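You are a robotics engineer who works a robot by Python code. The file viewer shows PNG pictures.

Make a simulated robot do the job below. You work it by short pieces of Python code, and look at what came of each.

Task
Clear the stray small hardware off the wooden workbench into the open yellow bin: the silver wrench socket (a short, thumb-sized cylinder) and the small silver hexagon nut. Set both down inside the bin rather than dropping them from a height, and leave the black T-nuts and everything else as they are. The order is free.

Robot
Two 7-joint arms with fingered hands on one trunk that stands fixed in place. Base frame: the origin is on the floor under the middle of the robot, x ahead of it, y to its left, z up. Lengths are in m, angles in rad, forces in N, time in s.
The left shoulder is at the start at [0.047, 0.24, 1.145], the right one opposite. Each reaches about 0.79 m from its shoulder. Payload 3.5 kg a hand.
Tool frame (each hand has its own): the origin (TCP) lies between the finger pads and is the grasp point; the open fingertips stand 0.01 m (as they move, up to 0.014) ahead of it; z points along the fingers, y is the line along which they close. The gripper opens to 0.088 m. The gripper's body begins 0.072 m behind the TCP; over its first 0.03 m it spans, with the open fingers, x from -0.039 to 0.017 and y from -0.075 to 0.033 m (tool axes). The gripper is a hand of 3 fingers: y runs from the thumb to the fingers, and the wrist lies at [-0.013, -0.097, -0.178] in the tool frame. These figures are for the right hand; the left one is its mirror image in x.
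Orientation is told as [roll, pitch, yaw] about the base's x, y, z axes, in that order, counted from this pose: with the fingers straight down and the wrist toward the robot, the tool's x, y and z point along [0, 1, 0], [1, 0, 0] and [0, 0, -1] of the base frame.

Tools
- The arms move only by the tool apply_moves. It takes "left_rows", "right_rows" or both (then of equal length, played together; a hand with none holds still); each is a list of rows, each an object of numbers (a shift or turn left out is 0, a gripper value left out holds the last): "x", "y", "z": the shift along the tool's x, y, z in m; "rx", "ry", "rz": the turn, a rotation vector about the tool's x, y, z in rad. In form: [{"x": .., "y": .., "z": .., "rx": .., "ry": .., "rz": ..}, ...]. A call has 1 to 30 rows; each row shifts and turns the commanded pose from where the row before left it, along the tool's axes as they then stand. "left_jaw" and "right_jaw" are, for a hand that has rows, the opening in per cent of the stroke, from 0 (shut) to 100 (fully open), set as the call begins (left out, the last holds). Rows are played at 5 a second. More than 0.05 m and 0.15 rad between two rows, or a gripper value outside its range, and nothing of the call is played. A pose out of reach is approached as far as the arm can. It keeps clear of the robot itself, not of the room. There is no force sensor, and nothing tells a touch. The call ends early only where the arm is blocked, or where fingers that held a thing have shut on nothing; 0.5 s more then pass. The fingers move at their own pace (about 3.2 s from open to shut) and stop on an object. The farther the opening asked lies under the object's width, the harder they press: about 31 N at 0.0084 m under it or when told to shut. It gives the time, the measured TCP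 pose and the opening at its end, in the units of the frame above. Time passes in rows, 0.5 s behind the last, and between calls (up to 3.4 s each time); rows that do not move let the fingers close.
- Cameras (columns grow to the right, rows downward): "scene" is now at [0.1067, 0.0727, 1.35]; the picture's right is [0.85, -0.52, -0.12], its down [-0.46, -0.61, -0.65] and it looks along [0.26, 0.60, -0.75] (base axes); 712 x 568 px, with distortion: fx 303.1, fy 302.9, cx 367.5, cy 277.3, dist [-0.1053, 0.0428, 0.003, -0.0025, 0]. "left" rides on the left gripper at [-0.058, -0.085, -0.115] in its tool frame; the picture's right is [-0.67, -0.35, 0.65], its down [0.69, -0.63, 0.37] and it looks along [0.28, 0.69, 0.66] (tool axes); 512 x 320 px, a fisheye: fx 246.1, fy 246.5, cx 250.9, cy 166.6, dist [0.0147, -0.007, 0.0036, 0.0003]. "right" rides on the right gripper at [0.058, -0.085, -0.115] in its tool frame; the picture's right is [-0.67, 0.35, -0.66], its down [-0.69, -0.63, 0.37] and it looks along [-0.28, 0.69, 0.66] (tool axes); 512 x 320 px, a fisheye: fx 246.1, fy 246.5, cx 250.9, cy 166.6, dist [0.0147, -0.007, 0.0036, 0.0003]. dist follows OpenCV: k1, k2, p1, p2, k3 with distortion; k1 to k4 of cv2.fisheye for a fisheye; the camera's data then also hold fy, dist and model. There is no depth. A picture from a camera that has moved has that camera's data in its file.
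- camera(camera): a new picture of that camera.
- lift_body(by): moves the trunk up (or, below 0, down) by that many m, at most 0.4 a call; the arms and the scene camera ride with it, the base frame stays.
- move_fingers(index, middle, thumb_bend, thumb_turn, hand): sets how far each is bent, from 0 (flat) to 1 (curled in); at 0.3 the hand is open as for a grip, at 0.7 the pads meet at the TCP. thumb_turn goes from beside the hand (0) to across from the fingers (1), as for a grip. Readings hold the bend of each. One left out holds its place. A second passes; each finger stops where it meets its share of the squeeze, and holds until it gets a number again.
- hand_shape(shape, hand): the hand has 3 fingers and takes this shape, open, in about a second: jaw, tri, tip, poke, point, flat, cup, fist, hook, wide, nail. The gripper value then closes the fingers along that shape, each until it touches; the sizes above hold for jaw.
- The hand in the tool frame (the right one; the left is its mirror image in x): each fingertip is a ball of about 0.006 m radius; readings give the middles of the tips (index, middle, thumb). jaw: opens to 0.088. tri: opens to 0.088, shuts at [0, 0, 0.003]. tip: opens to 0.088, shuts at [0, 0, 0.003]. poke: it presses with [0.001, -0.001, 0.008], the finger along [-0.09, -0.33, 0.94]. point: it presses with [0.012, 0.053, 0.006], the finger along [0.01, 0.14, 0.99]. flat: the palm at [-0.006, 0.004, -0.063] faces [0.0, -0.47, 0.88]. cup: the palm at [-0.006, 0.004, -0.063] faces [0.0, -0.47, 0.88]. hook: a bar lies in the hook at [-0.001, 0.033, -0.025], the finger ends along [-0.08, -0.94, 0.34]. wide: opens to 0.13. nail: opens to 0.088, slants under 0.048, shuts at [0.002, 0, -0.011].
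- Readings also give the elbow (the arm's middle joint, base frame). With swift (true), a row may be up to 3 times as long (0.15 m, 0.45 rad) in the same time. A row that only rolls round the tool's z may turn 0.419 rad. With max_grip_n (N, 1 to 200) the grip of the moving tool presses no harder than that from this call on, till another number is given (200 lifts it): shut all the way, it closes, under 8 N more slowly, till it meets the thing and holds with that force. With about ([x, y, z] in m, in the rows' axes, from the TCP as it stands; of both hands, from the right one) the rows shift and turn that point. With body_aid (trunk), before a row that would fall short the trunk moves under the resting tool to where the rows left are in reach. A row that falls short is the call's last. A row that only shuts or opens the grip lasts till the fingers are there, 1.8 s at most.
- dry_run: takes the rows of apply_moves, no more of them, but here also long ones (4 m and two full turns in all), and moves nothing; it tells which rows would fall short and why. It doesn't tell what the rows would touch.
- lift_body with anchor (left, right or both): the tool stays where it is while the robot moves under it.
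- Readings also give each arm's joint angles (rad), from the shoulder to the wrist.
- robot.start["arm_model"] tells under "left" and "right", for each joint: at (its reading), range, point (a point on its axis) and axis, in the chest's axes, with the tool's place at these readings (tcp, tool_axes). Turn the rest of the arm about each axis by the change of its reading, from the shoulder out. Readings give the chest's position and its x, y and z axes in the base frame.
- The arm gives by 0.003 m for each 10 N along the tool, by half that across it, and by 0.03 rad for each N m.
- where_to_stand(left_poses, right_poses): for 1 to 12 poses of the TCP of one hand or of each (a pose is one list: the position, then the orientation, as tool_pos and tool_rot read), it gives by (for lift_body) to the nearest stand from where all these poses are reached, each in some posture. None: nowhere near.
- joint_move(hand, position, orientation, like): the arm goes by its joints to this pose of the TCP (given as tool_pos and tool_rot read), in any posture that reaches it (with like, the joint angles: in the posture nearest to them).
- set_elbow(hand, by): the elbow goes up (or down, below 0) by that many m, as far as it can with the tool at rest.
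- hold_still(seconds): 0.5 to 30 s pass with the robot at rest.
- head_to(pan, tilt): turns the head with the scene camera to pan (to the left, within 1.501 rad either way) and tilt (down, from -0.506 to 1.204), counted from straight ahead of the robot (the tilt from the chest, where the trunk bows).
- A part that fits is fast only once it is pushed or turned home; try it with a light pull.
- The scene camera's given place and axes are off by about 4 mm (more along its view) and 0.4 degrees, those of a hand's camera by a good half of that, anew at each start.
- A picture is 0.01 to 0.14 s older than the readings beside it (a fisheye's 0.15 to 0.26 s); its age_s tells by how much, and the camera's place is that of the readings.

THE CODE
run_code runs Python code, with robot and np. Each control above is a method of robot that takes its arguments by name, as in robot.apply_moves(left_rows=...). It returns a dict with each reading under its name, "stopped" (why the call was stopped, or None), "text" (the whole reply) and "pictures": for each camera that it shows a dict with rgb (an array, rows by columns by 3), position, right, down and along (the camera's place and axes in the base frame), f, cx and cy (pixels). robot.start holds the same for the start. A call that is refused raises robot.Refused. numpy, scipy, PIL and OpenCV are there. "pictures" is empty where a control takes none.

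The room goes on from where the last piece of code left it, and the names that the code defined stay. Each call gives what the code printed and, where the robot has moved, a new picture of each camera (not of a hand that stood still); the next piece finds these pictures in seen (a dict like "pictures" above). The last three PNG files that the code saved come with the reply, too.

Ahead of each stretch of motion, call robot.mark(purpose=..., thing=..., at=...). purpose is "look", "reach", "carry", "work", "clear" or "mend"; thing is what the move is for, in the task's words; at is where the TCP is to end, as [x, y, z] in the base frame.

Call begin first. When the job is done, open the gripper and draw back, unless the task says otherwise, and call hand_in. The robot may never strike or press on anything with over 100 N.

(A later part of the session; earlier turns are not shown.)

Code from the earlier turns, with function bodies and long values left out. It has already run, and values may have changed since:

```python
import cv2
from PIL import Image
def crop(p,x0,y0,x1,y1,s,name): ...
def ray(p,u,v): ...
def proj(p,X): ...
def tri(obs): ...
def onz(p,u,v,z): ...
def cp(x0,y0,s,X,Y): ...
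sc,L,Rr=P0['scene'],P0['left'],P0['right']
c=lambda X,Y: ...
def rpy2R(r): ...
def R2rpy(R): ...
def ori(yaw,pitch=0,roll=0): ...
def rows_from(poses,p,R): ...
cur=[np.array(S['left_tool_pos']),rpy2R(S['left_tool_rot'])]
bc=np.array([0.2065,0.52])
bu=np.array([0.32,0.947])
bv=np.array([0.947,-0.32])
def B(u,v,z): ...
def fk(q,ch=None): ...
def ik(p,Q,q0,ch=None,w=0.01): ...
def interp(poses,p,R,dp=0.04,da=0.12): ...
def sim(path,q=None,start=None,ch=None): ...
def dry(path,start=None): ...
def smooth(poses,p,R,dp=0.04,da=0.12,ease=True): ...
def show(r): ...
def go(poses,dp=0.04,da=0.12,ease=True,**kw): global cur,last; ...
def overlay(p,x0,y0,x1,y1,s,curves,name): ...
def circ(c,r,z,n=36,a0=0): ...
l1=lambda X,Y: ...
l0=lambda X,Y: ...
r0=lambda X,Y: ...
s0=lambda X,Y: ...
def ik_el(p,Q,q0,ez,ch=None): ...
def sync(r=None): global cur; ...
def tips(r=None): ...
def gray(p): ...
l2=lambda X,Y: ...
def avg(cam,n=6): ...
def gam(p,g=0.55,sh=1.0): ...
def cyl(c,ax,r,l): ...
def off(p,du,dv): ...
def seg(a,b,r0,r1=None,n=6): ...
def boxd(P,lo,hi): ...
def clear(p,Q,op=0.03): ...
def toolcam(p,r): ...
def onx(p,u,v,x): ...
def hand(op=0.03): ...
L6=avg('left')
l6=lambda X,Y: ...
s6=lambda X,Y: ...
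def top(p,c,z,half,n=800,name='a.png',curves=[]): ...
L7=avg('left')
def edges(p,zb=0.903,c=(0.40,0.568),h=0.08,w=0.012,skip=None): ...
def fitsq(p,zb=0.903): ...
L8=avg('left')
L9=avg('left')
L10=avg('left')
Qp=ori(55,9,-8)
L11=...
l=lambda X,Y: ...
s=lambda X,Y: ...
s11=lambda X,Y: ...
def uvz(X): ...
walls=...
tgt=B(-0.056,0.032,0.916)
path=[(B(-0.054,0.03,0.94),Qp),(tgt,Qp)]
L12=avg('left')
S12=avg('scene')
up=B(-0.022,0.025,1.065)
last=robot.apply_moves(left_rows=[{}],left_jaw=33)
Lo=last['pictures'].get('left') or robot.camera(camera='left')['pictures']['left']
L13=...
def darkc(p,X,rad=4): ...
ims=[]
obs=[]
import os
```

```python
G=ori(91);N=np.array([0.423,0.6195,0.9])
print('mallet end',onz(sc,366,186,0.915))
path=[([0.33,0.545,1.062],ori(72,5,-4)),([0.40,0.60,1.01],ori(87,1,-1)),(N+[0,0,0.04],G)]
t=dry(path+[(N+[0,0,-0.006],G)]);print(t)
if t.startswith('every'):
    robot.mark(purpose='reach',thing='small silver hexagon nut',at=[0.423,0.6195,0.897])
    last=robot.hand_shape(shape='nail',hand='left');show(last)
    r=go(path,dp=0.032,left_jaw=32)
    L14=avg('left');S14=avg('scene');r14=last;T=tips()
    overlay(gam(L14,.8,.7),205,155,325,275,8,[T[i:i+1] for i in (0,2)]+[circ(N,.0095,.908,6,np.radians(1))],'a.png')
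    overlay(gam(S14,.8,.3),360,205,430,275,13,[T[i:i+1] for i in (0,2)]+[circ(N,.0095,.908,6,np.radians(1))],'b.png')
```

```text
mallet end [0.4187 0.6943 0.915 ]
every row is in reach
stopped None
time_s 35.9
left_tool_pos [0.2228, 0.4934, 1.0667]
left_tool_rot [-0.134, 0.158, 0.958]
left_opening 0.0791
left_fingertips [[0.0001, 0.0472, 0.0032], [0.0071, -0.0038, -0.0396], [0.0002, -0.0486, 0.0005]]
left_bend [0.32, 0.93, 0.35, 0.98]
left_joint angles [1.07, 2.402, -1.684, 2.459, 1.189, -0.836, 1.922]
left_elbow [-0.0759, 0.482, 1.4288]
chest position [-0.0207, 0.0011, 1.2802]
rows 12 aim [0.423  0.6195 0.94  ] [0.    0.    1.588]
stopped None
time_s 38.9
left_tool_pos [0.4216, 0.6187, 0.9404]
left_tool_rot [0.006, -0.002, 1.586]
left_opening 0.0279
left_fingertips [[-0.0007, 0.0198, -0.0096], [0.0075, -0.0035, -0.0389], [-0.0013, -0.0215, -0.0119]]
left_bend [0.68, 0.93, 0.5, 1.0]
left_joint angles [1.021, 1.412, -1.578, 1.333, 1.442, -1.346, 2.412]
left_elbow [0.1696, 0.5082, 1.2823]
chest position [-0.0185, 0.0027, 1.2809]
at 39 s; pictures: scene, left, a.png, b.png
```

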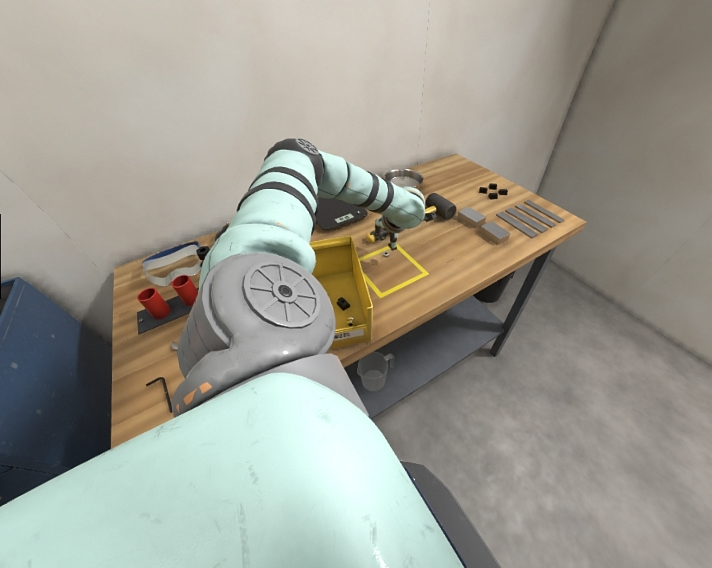

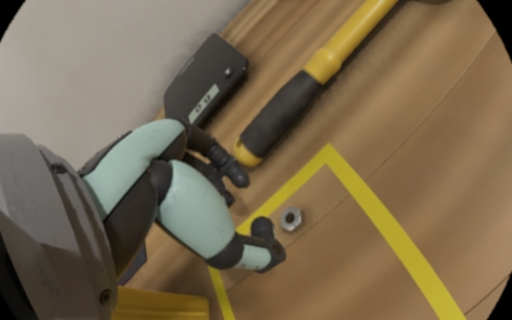

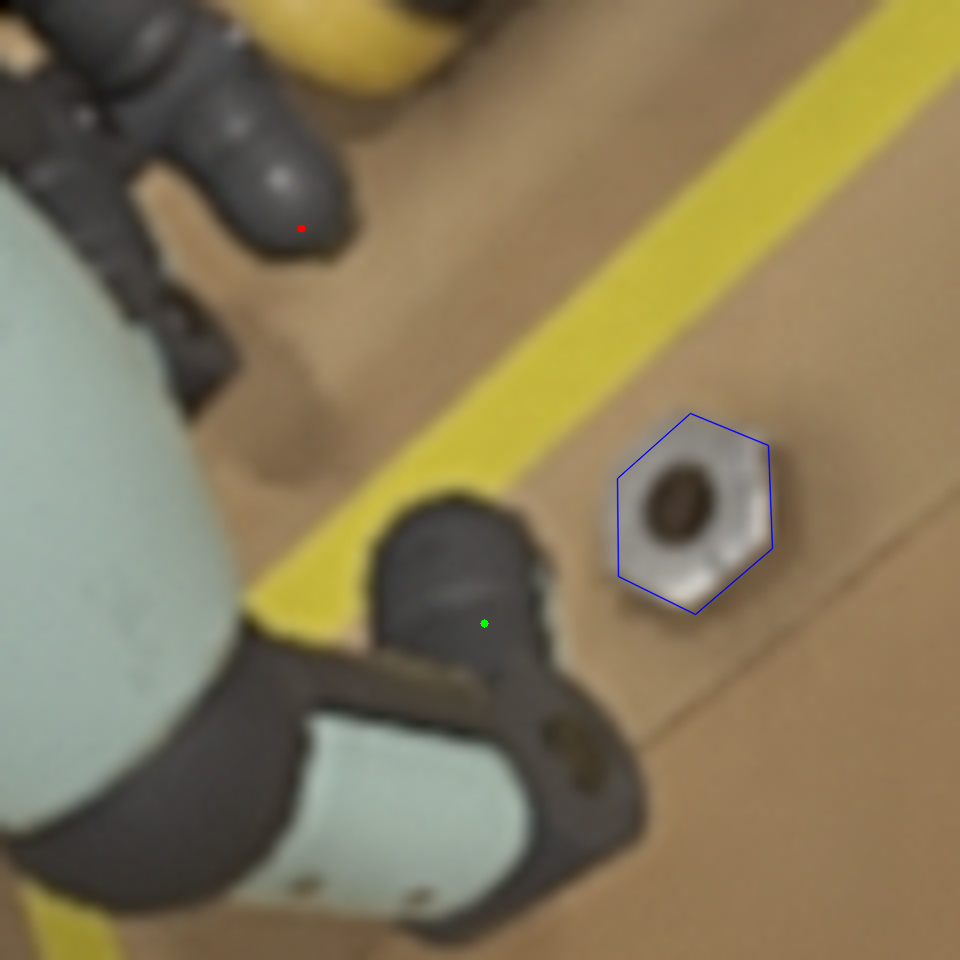

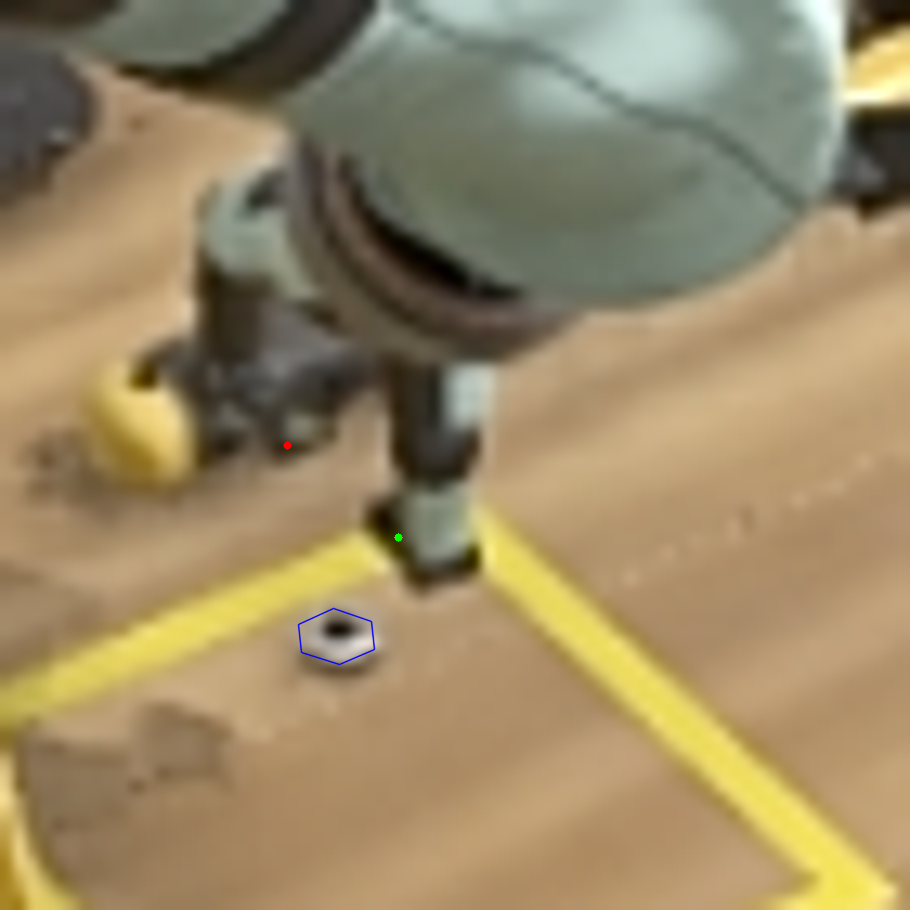

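```python
TC=toolcam(L14,last);print([onx(TC,u,v,x) for u,v,x in [(241,180,0),(228,163,-.002),(215,150,-.004),(198,140,-.006)]])
sync()
r=go([(np.array([0.4218,0.6187,0.8958]),G)],dp=0.012)
L15=avg('left');S15=avg('scene');r15=last;T=tips()
overlay(gam(L15,.7,.7),200,150,310,280,8,[T[i:i+1] for i in (0,2)],'a.png')
overlay(gam(S15,.8,.3),360,215,420,275,14,[T[i:i+1] for i in (0,2)],'b.png')
```

```text
[array([ 0.    ,  0.0224, -0.0084]), array([-0.002 ,  0.0323, -0.0183]), array([-0.004 ,  0.0363, -0.0303]), array([-0.006 ,  0.0326, -0.0468])]
rows 6 aim [0.4218 0.6187 0.8958] [0.    0.    1.588]
stopped None
time_s 40.4
left_tool_pos [0.4219, 0.6205, 0.896]
left_tool_rot [0.006, -0.003, 1.586]
left_opening 0.0281
left_fingertips [[-0.0028, 0.0199, -0.0099], [0.0075, -0.0035, -0.0389], [-0.0013, -0.0215, -0.0119]]
left_bend [0.68, 0.93, 0.5, 1.0]
left_joint angles [0.949, 1.311, -1.583, 1.216, 1.384, -1.257, 2.409]
left_elbow [0.1821, 0.5004, 1.2535]
chest position [-0.0184, 0.0027, 1.2809]
at 40 s; pictures: scene, left, a.png, b.png
```

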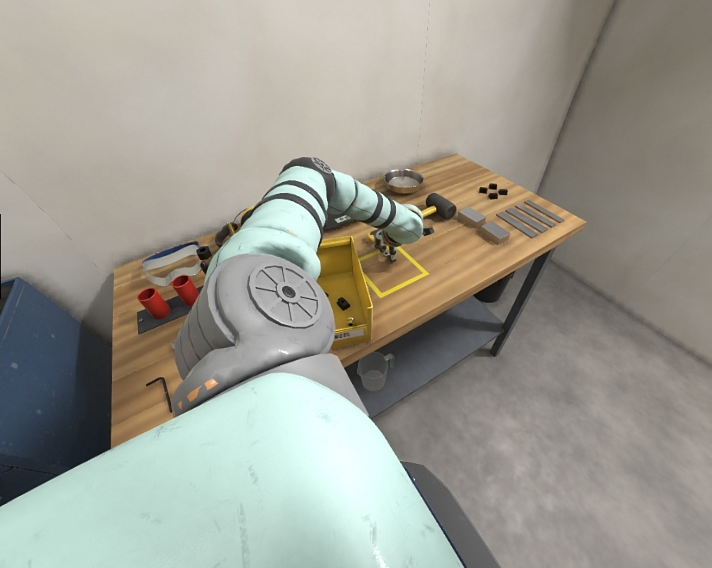

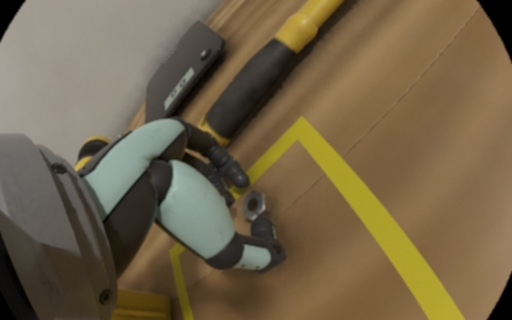

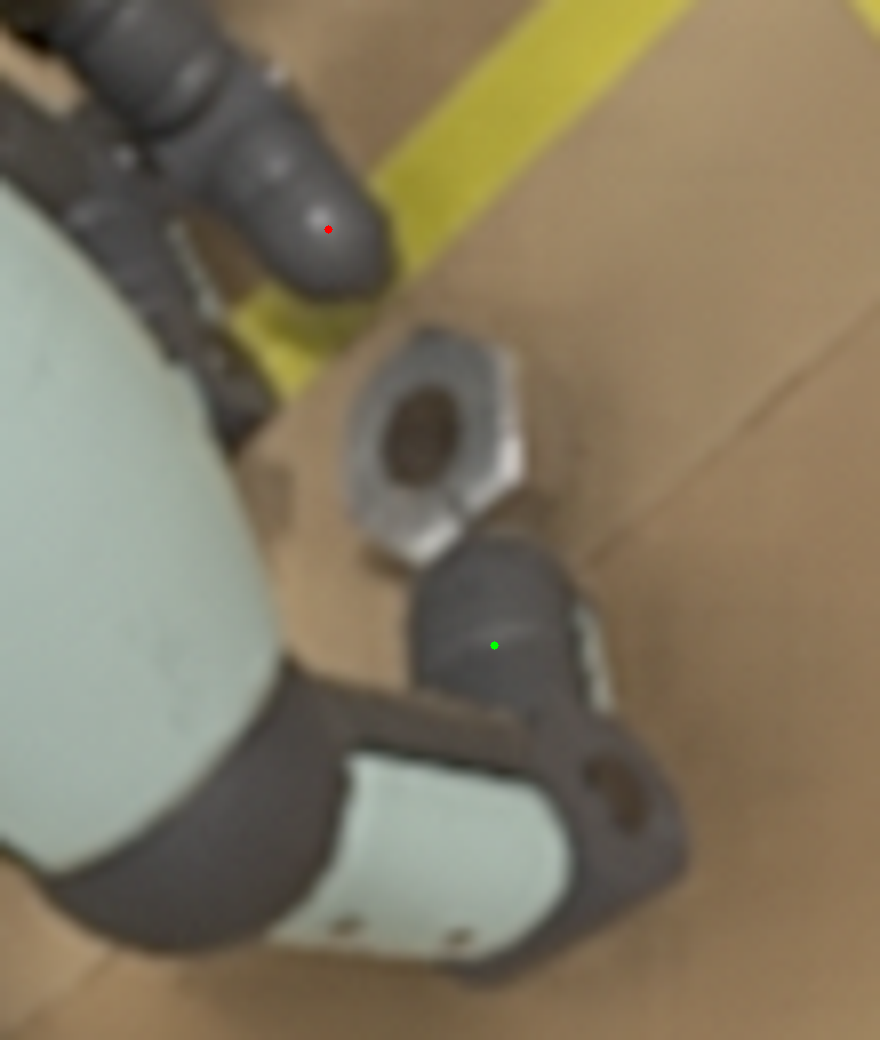

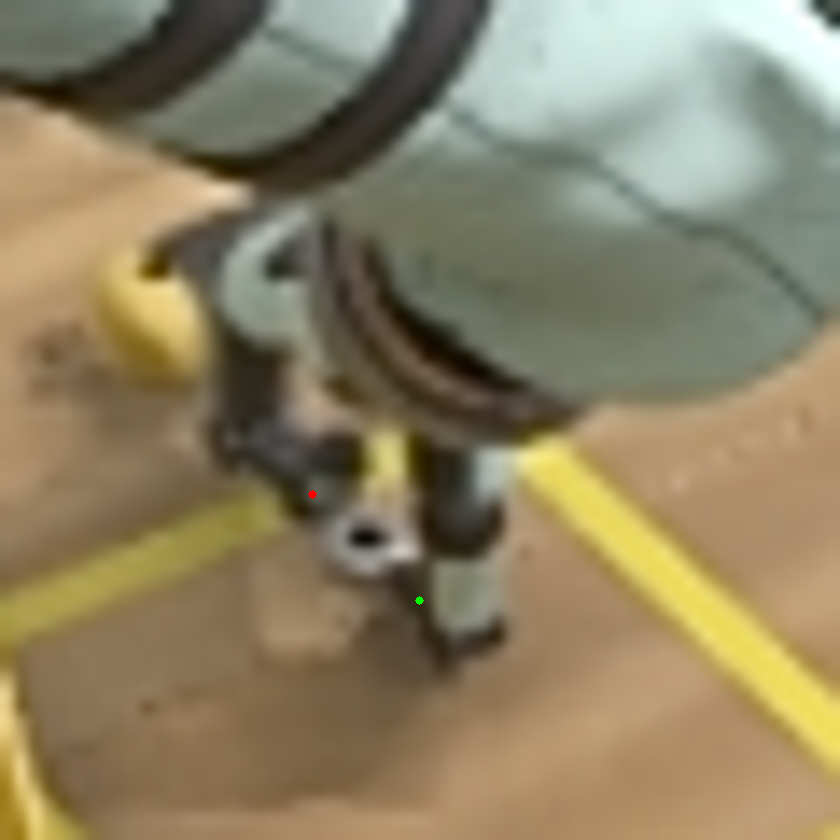

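```python
rows=[{'y':-0.0015,'z':0.0025}]+[{}]*7
last=robot.apply_moves(left_rows=rows,left_jaw=0,max_grip_n=5);show(last);cur[0]=cur[0]+G@np.array([0,-.0015,.0025])
L16=avg('left');S16=avg('scene');r16=last
overlay(gam(L16,.7,.7),200,150,310,280,8,[],'a.png')
overlay(gam(S16,.8,.3),360,215,420,275,14,[],'b.png')
```

```text
stopped None
time_s 42.1
left_tool_pos [0.4213, 0.6176, 0.8934]
left_tool_rot [-0.005, -0.003, 1.586]
left_opening 0.0141
left_fingertips [[-0.0021, 0.0109, -0.0108], [0.0069, -0.0035, -0.0445], [-0.0011, -0.0133, -0.0118]]
left_bend [0.73, 0.98, 0.5, 1.0]
left_joint angles [0.944, 1.311, -1.581, 1.22, 1.377, -1.248, 2.417]
left_elbow [0.1858, 0.4995, 1.2528]
chest position [-0.0189, 0.0016, 1.2811]
at 42 s; pictures: scene, left, a.png, b.png
```

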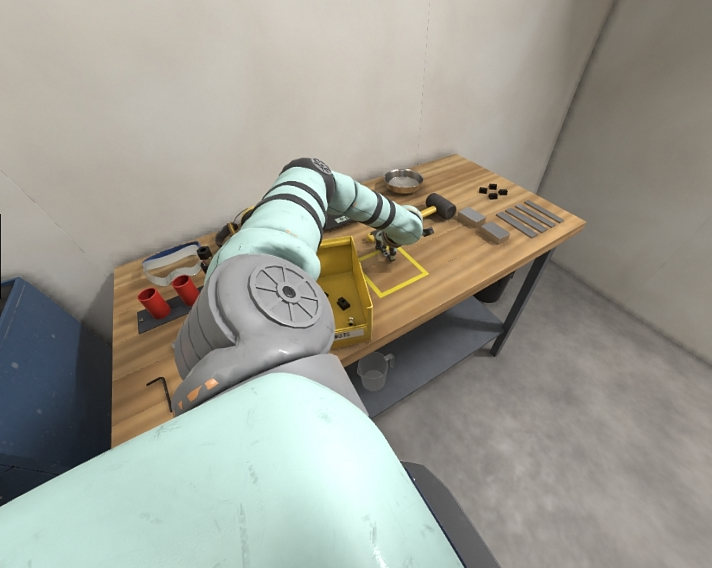

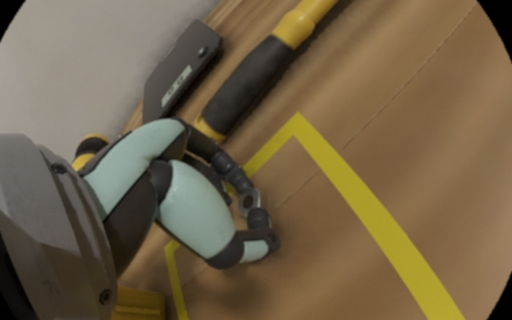

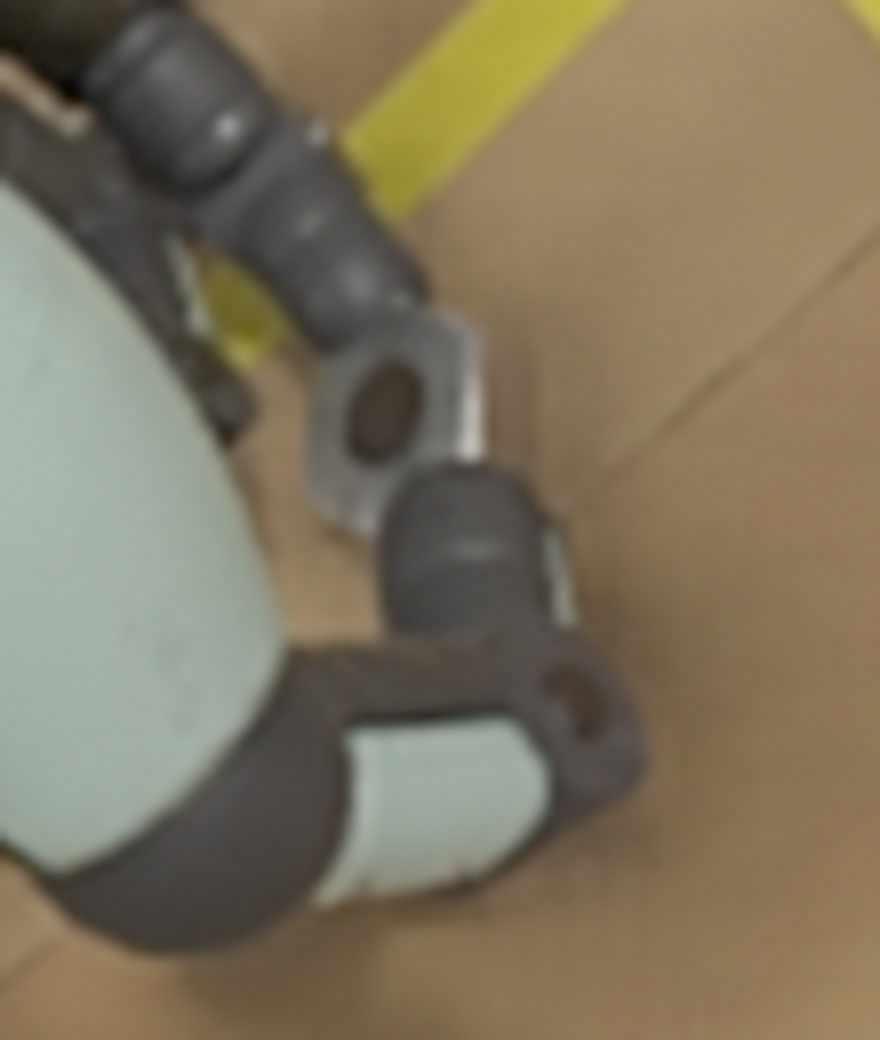

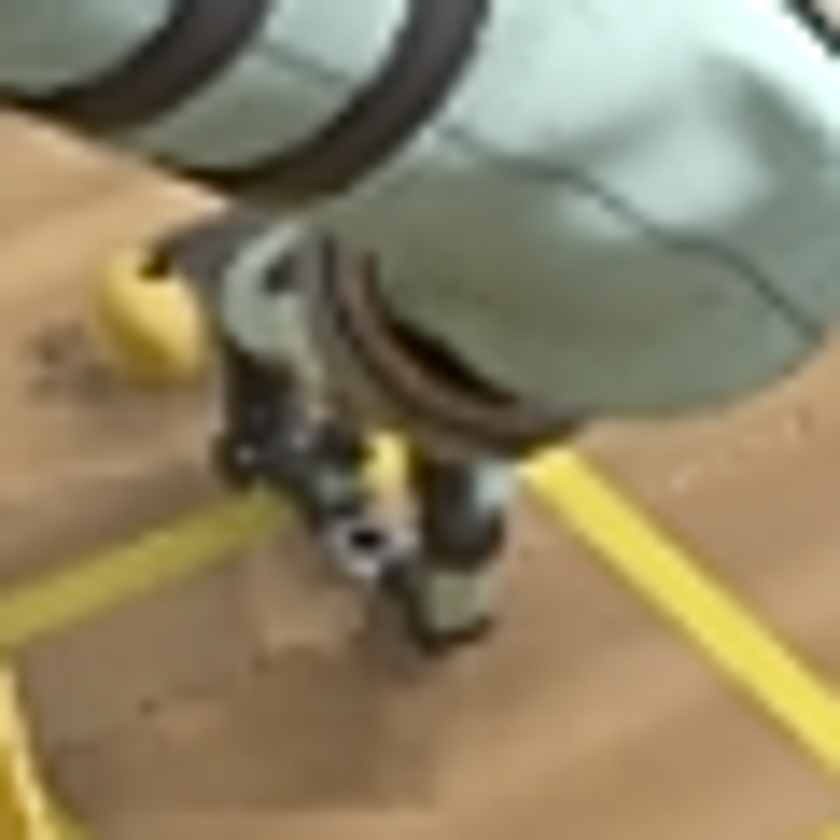

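```python
robot.mark(purpose='carry',thing='small silver hexagon nut',at=B(0.06,0.02,0.898).round(3).tolist())
r=go([(cur[0]+[0,0,0.04],G)],dp=0.008)
L17=avg('left');S17=avg('scene');r17=last
a=np.hstack([gam(p,.7,.7)['rgb'][160:265,210:295] for p in (L16,L17)]);Image.fromarray(a).resize((170*8,105*8),Image.BICUBIC).save('a.png')
overlay(gam(S17,.8,.3),360,205,420,265,14,[],'b.png')
```

```text
rows 8 aim [0.4218 0.6172 0.9333] [0.    0.    1.588]
stopped None
time_s 44.6
left_tool_pos [0.4209, 0.618, 0.9323]
left_tool_rot [-0.004, -0.001, 1.586]
left_opening 0.0135
left_fingertips [[-0.0021, 0.0109, -0.0108], [0.0072, -0.0028, -0.0484], [-0.0011, -0.0133, -0.0118]]
left_bend [0.73, 1.0, 0.5, 1.0]
left_joint angles [1.03, 1.4, -1.609, 1.325, 1.433, -1.316, 2.423]
left_elbow [0.1734, 0.5055, 1.2783]
chest position [-0.0194, 0.0027, 1.28]
at 45 s; pictures: scene, left, a.png, b.png
```

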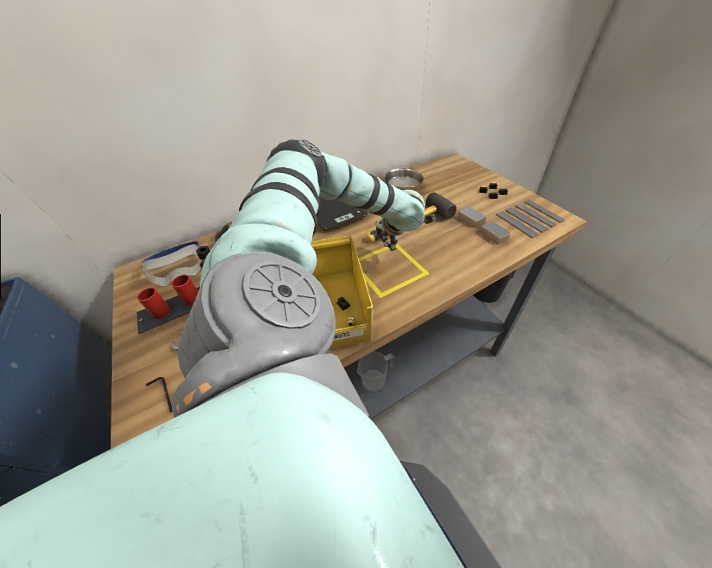

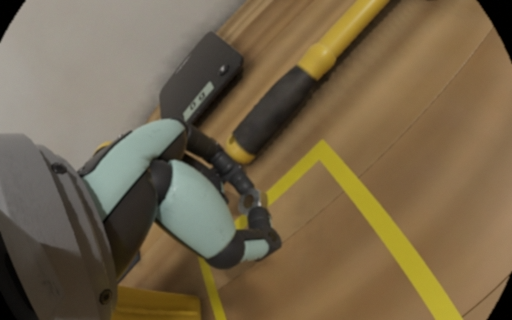

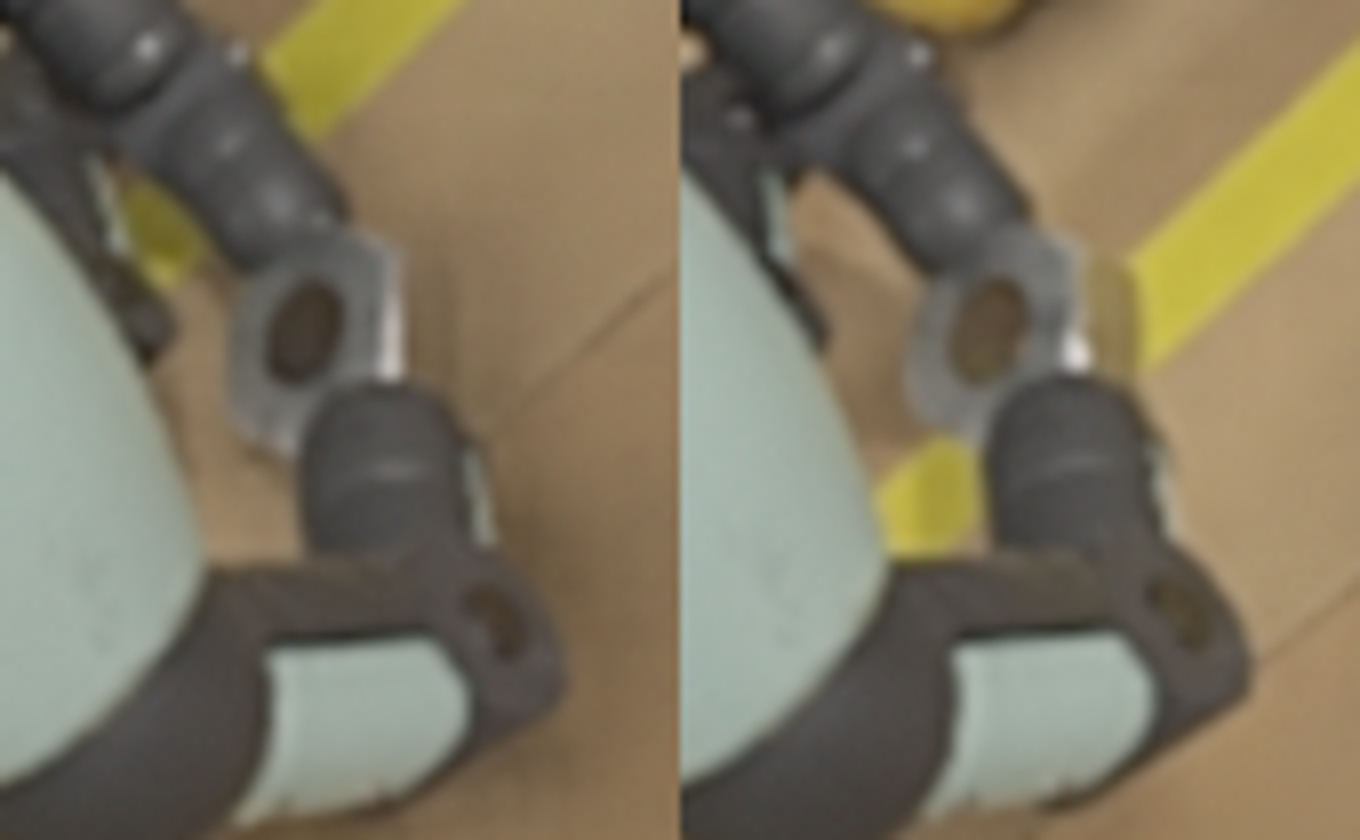

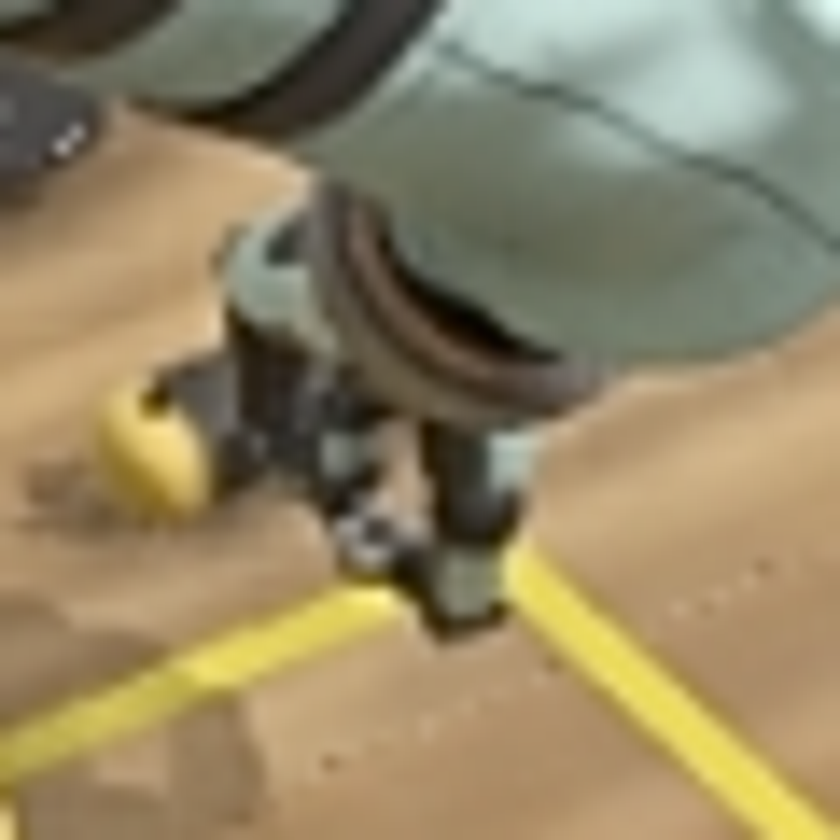

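```python
l13=lambda X,Y,z:uvz(onz(L13,*cp(200,130,5,X,Y),z))[:2]
print('T2',l13(514,461,.917),l13(592,436,.903),l13(575,520,.903))
print('T3',l13(501,732,.917),l13(586,732,.903),l13(527,798,.903))
print('T1',uvz(onz(sc,*c(402,577),.917)),[uvz(onz(sc,*c(*q),.903))[:2] for q in [(357,622),(428,642),(467,600)]],uvz(onz(sc,*c(571,622),.917)))
def hand(op=0.026):
    h=op/2+.006;d=h-.02
    return np.array(seg([-.001,h,-.0105],[-.002,.031+d*.8,-.019],.0065,.008)+seg([-.002,.031+d*.8,-.019],[-.004,.037+d*.5,-.033],.008,.009)+seg([-.004,.037+d*.5,-.033],[-.009,.021,-.065],.01)
     +seg([.008,.005,-.028],[.012,.028,-.032],.008,.009)+seg([.012,.028,-.032],[.014,.021,-.067],.011)
     +seg([-.001,-h,-.012],[0,-h-.013,-.016],.007,.009)+seg([0,-h-.013,-.016],[0,-.033,-.042],.009,.012)+seg([0,-.033,-.042],[0,-.03,-.08],.013,.018)
     +seg([.011,.003,-.085],[.0125,-.05,-.115],.029,.036)+seg([.0125,-.05,-.115],[.0125,-.097,-.178],.036,.046)+seg([0,-.06,-.125],[-.061,-.093,-.123],.008)+[(-.061,-.093,-.123,.02),(-.001,-.001,-.011,.0095)])
OB=[((0.047,-0.026),.0165,.917),((0.008,0.024),.0165,.917),((-0.032,-0.027),.0165,.917),((-0.054,0.031),.0125,.921)]
def clear(p,Q,op=0.026):
    H=hand(op) if op!=0.026 else H26;W=p+H[:,:3]@Q.T;P=np.c_[(W[:,:2]-bc)@bu,(W[:,:2]-bc)@bv,W[:,2]]
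    d={k:round(float((boxd(P,*w)-H[:,3]).min()),4) for k,w in walls.items()}
    for i,(t,r_,zt) in enumerate(OB): d['O%d'%i]=round(float((np.hypot(np.maximum(np.hypot(P[:,0]-t[0],P[:,1]-t[1])-r_,0),np.maximum(P[:,2]-zt,0))-H[:,3]).min()),4)
    return d
H26=hand(0.026)
from scipy.optimize import differential_evolution
def cost(x):
    d=clear(B(x[0],x[1],0.898),ori(*x[2:]));return -min(v+(0.003 if k[0]=='O' else 0) for k,v in d.items())+0.00008*(abs(x[3])+abs(x[4]))
for ub in [(-0.09,-0.04),(-0.04,0.03),(0.03,0.09)]:
    s_=differential_evolution(cost,[ub,(-.04,.04),(30,100),(0,16),(-12,12)],seed=1,maxiter=60,popsize=12,polish=False)
    x=s_.x;print(x.round(3),clear(B(x[0],x[1],0.898),ori(*x[2:])))
```

```text
T2 [0.0077 0.0239] [0.0002 0.0399] [-0.0098  0.021 ]
T3 [-0.0328 -0.0274] [-0.0461 -0.0168] [-0.0458 -0.0389]
T1 [ 0.0489 -0.0272  0.917 ] [array([ 0.0494, -0.0455]), array([ 0.0325, -0.0242]), array([ 0.047 , -0.0103])] [0.0105 0.0211 0.917 ]
[-5.5000e-02 -3.0000e-03  4.0627e+01  1.0809e+01  1.1781e+01] {'L': 0.0204, 'R': 0.0239, 'back': 0.1139, 'front': 0.0095, 'FR': 0.0277, 'FL': 0.0097, 'O0': 0.0515, 'O1': 0.0066, 'O2': 0.0079, 'O3': 0.0065}
[ 3.0000e-02 -2.0000e-03  3.1907e+01  1.2130e+01  6.1100e+00] {'L': 0.0089, 'R': 0.0241, 'back': 0.0257, 'front': 0.0517, 'FR': 0.0354, 'FL': 0.0567, 'O0': 0.0058, 'O1': 0.0058, 'O2': 0.0149, 'O3': 0.0559}
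[4.0000e-02 5.0000e-03 3.4068e+01 7.4160e+00 8.2310e+00] {'L': 0.0117, 'R': 0.0188, 'back': 0.021, 'front': 0.0439, 'FR': 0.0294, 'FL': 0.0557, 'O0': 0.0084, 'O1': 0.0084, 'O2': 0.0242, 'O3': 0.0565}
at 45 s; pictures: none, as the robot has not moved
```

```python
for x in [(0.04,0.005,34,7,8),(0.047,0.011,36,6,6),(0.05,0.013,38,5,4),(0.052,0.014,36,5,6)]:
    print(x,clear(B(x[0],x[1],0.898),ori(*x[2:])))
Qn=ori(36,6,6);tgt=B(0.047,0.011,0.898)
path=[([0.41,0.612,1.01],ori(80,1,1)),([0.36,0.595,1.055],ori(62,3,3)),(B(0.04,0.05,1.058),ori(42,5,5)),(B(0.04,0.006,1.04),Qn),(B(0.042,0.007,0.975),Qn)]
t=dry(path+[(tgt,Qn)]);print(t)
m=[min(clear(p,Q).values()) for p,Q in smooth(path+[(tgt,Qn)],*cur,0.012,0.05)];print(m)
if t.startswith('every') and min(m)>0.005:
    robot.mark(purpose='carry',thing='small silver hexagon nut',at=tgt.round(4).tolist())
    r=go(path,dp=0.024,da=0.1)
    L18=avg('left');S18=avg('scene');r18=last
    W=[np.array([B(a,b,z) for a,b in [(-.103,-.067),(-.103,0),(-.103,.066),(0,.066),(.06,.066),(.118,.066),(.118,0),(.118,-.067),(0,-.067)]]) for z in (0.903,1.027)]
    overlay(gam(L18,.7,.5),110,20,450,320,4,W+[circ(tgt,.009,.903)]+[circ(B(*o[0],0),o[1],.903) for o in OB],'a.png');crop(S18,270,190,410,360,6,'b.png')
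```

```text
(0.04, 0.005, 34, 7, 8) {'L': 0.0103, 'R': 0.0194, 'back': 0.0212, 'front': 0.0434, 'FR': 0.0299, 'FL': 0.0545, 'O0': 0.0082, 'O1': 0.0085, 'O2': 0.024, 'O3': 0.0565}
(0.047, 0.011, 36, 6, 6) {'L': 0.012, 'R': 0.016, 'back': 0.0135, 'front': 0.0492, 'FR': 0.0327, 'FL': 0.0596, 'O0': 0.0075, 'O1': 0.0062, 'O2': 0.0322, 'O3': 0.06}
(0.05, 0.013, 38, 5, 4) {'L': 0.0099, 'R': 0.0162, 'back': 0.01, 'front': 0.0526, 'FR': 0.0354, 'FL': 0.0601, 'O0': 0.0072, 'O1': 0.0055, 'O2': 0.0352, 'O3': 0.0618}
(0.052, 0.014, 36, 5, 6) {'L': 0.0131, 'R': 0.0133, 'back': 0.009, 'front': 0.0501, 'FR': 0.0344, 'FL': 0.061, 'O0': 0.0061, 'O1': 0.006, 'O2': 0.0374, 'O3': 0.0628}
every row is in reach
[0.0649, 0.0644, 0.0649, 0.0666, 0.0697, 0.0739, 0.079, 0.0794, 0.0737, 0.0685, 0.0629, 0.0586, 0.0554, 0.0536, 0.0479, 0.0427, 0.0382, 0.0347, 0.0324, 0.0315, 0.0318, 0.0325, 0.0334, 0.0317, 0.0331, 0.0352, 0.0394, 0.0331, 0.0256, 0.0205, 0.0191, 0.0187, 0.0182, 0.0174, 0.0166, 0.0159, 0.0151, 0.0095, 0.0067, 0.0062]
rows 18 aim [0.2266 0.5575 0.975 ] [0.105 0.105 0.628]
stopped None
time_s 48.8
left_tool_pos [0.2246, 0.5582, 0.9726]
left_tool_rot [0.104, 0.103, 0.63]
left_opening 0.0135
left_fingertips [[-0.0033, 0.0102, -0.0108], [0.0072, -0.0028, -0.0484], [-0.0011, -0.0133, -0.0118]]
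left_bend [0.73, 1.0, 0.5, 1.0]
left_joint angles [1.018, 2.112, -1.927, 2.178, 0.656, -0.66, 1.843]
left_elbow [-0.0057, 0.52, 1.396]
chest position [-0.0205, 0.0023, 1.2792]
at 49 s; pictures: scene, left, a.png, b.png
```

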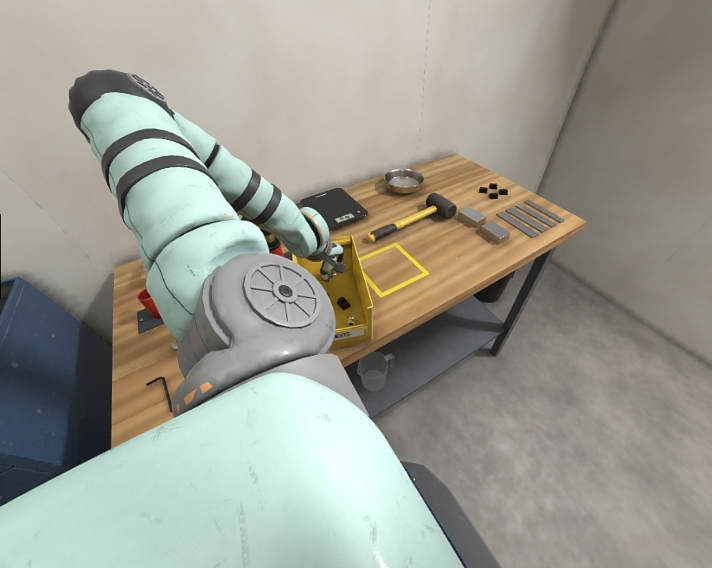

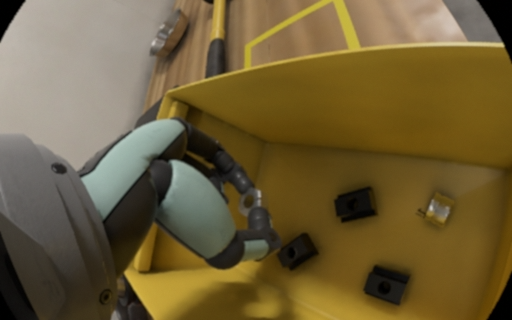

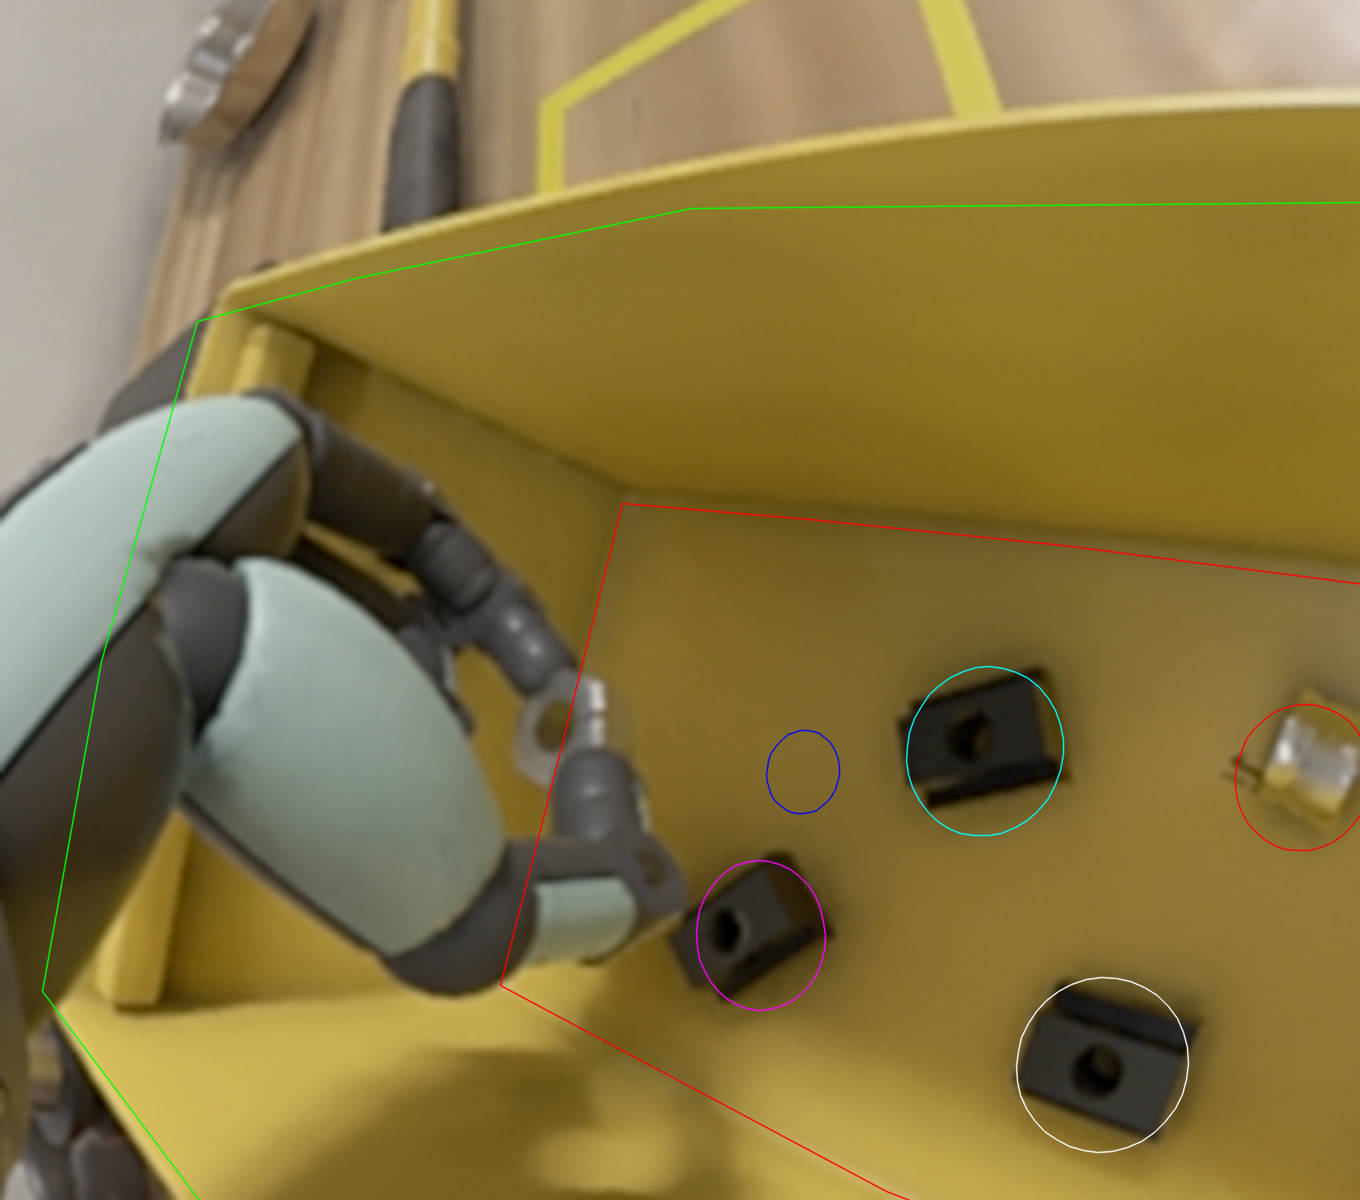

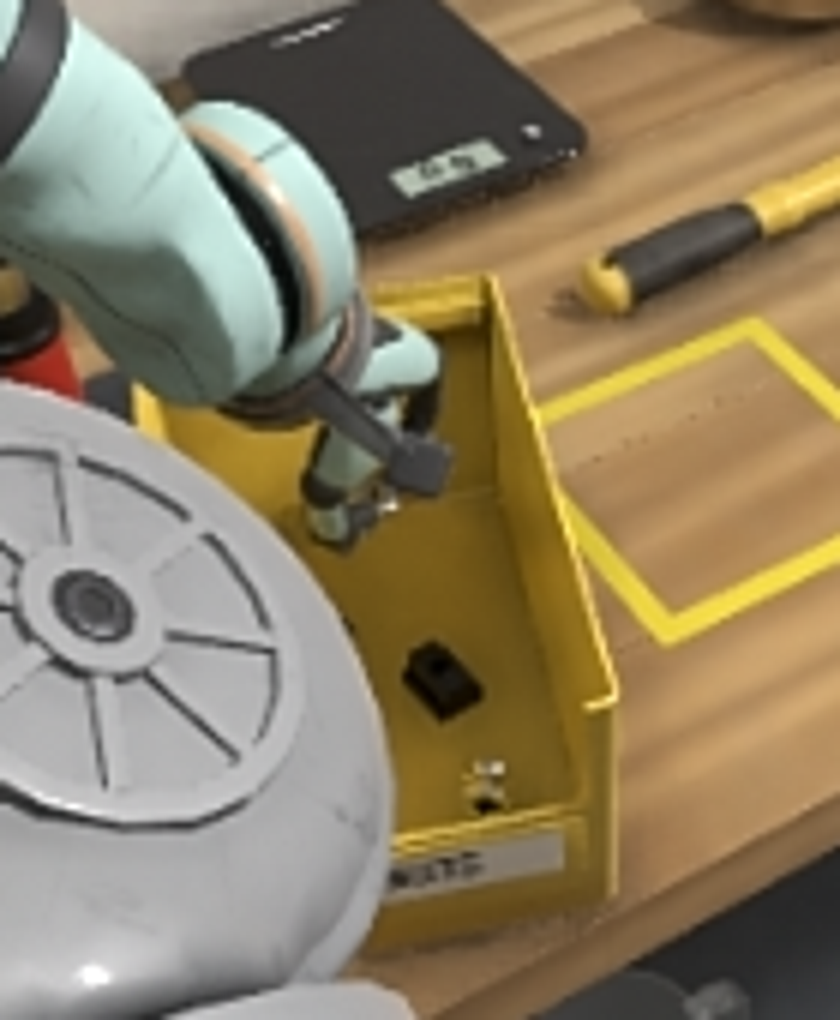

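```python
cur[0]=np.array([0.2250,0.558,0.9735])
Qn=ori(36,5,6);tgt=B(0.05,0.0145,0.8985)
print(clear(tgt,Qn))
robot.mark(purpose='carry',thing='small silver hexagon nut',at=tgt.round(4).tolist())
r=go([(B(0.049,0.0135,0.925),Qn),(tgt,Qn)],dp=0.012)
L19=avg('left');S19=avg('scene');r19=last
crop(gam(L19,.6,.7),190,130,390,300,5,'a.png');crop(gam(S19,.8,.3),290,230,390,350,8,'b.png')
```

```text
{'L': 0.0138, 'R': 0.0128, 'back': 0.011, 'front': 0.0492, 'FR': 0.0324, 'FL': 0.0598, 'O0': 0.0078, 'O1': 0.0048, 'O2': 0.0359, 'O3': 0.061}
rows 9 aim [0.2362 0.5627 0.8985] [0.105 0.087 0.628]
stopped None
time_s 50.8
left_tool_pos [0.2382, 0.5622, 0.8999]
left_tool_rot [0.105, 0.086, 0.629]
left_opening 0.0134
left_fingertips [[-0.0033, 0.0102, -0.0108], [0.0072, -0.0028, -0.0484], [-0.0011, -0.0133, -0.0118]]
left_bend [0.74, 1.0, 0.5, 1.0]
left_joint angles [0.939, 1.852, -2.012, 2.009, 0.318, -0.672, 2.257]
left_elbow [0.0565, 0.5346, 1.3494]
chest position [-0.0203, 0.0023, 1.2792]
at 51 s; pictures: scene, left, a.png, b.png
```

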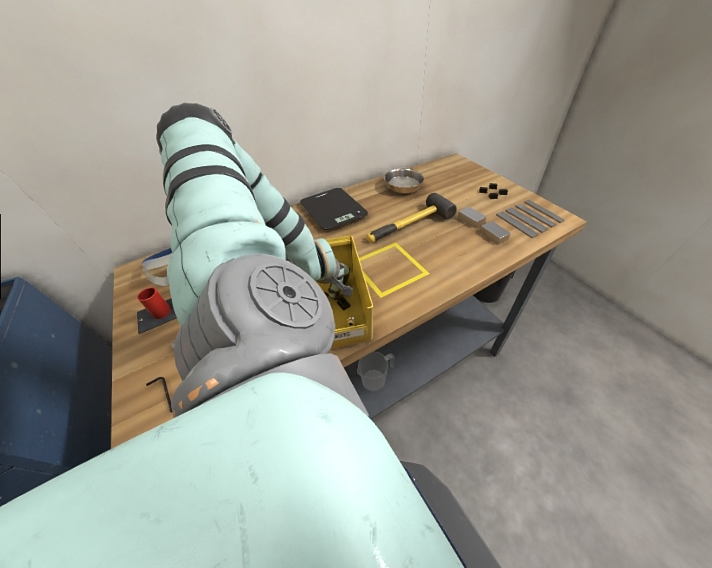

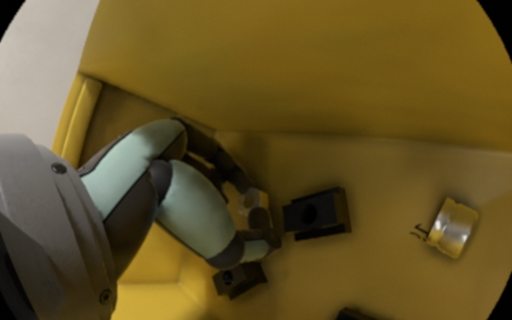

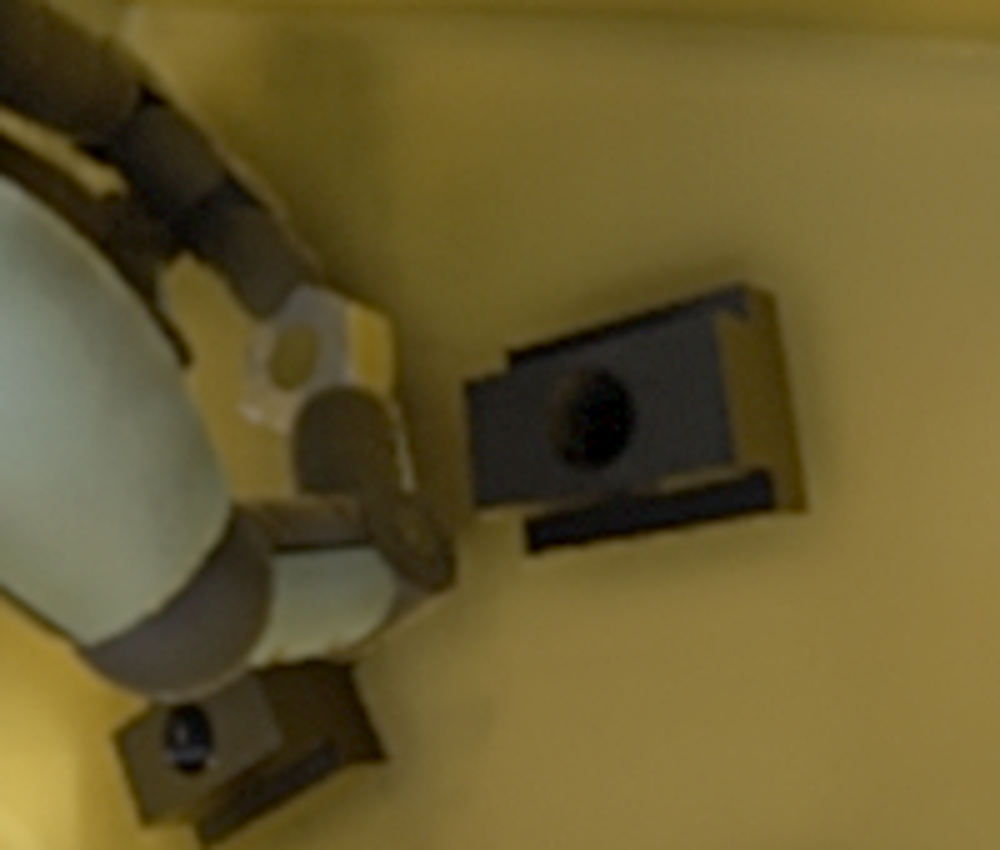

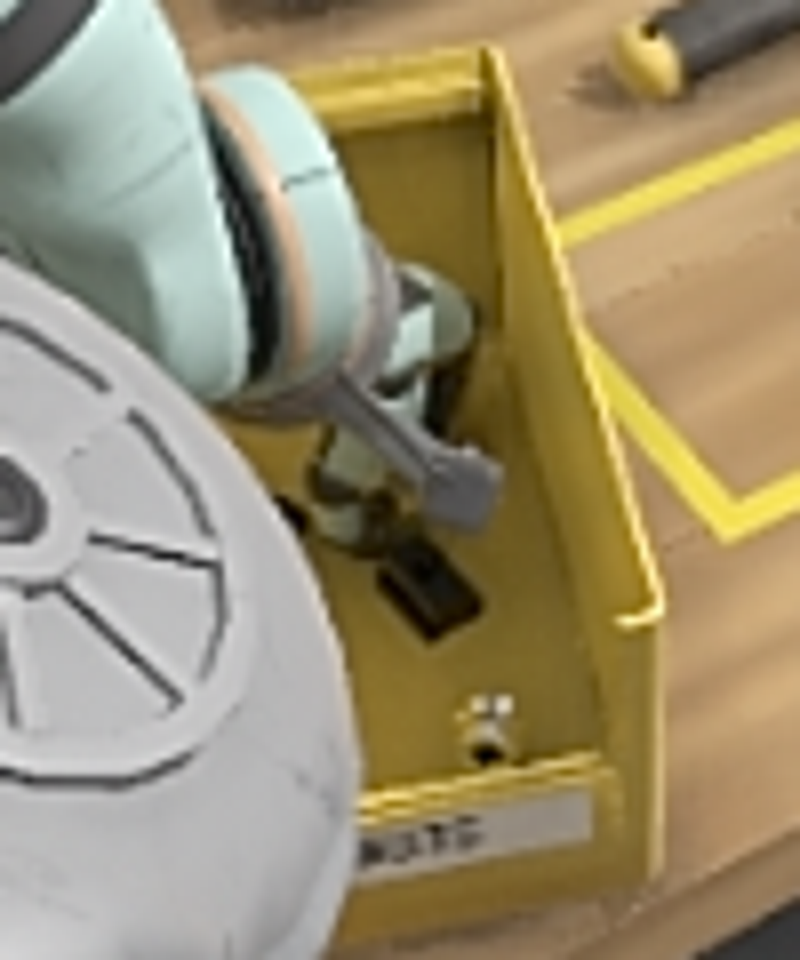

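```python
r=go([(cur[0]+[0,0,-0.0017],Qn)],ease=False)
robot.mark(purpose='clear',thing='small silver hexagon nut',at=[0.36,0.5,1.17])
last=robot.apply_moves(left_rows=[{}],left_jaw=28);show(last)
L20=avg('left');crop(gam(L20,.6,.7),190,130,390,300,5,'a.png')
```

```text
rows 1 aim [0.2362 0.5627 0.8968] [0.105 0.087 0.628]
stopped None
time_s 51.4
left_tool_pos [0.238, 0.5621, 0.8994]
left_tool_rot [0.105, 0.084, 0.629]
left_opening 0.0135
left_fingertips [[-0.0036, 0.012, -0.0119], [0.0072, -0.0028, -0.0484], [-0.0011, -0.0133, -0.0118]]
left_bend [0.74, 1.0, 0.5, 1.0]
left_joint angles [0.934, 1.85, -2.012, 2.007, 0.307, -0.672, 2.267]
left_elbow [0.0565, 0.5346, 1.3494]
chest position [-0.0203, 0.0007, 1.2798]
stopped None
time_s 52.6
left_tool_pos [0.2376, 0.5626, 0.8997]
left_tool_rot [0.105, 0.084, 0.629]
left_opening 0.025
left_fingertips [[-0.0018, 0.0159, -0.0127], [0.0072, -0.0028, -0.0484], [-0.0021, -0.0193, -0.0117]]
left_bend [0.72, 1.0, 0.5, 1.0]
left_joint angles [0.932, 1.848, -2.012, 2.007, 0.302, -0.672, 2.272]
left_elbow [0.0546, 0.5366, 1.3475]
chest position [-0.0202, 0.001, 1.2812]
at 53 s; pictures: scene, left, a.png
```

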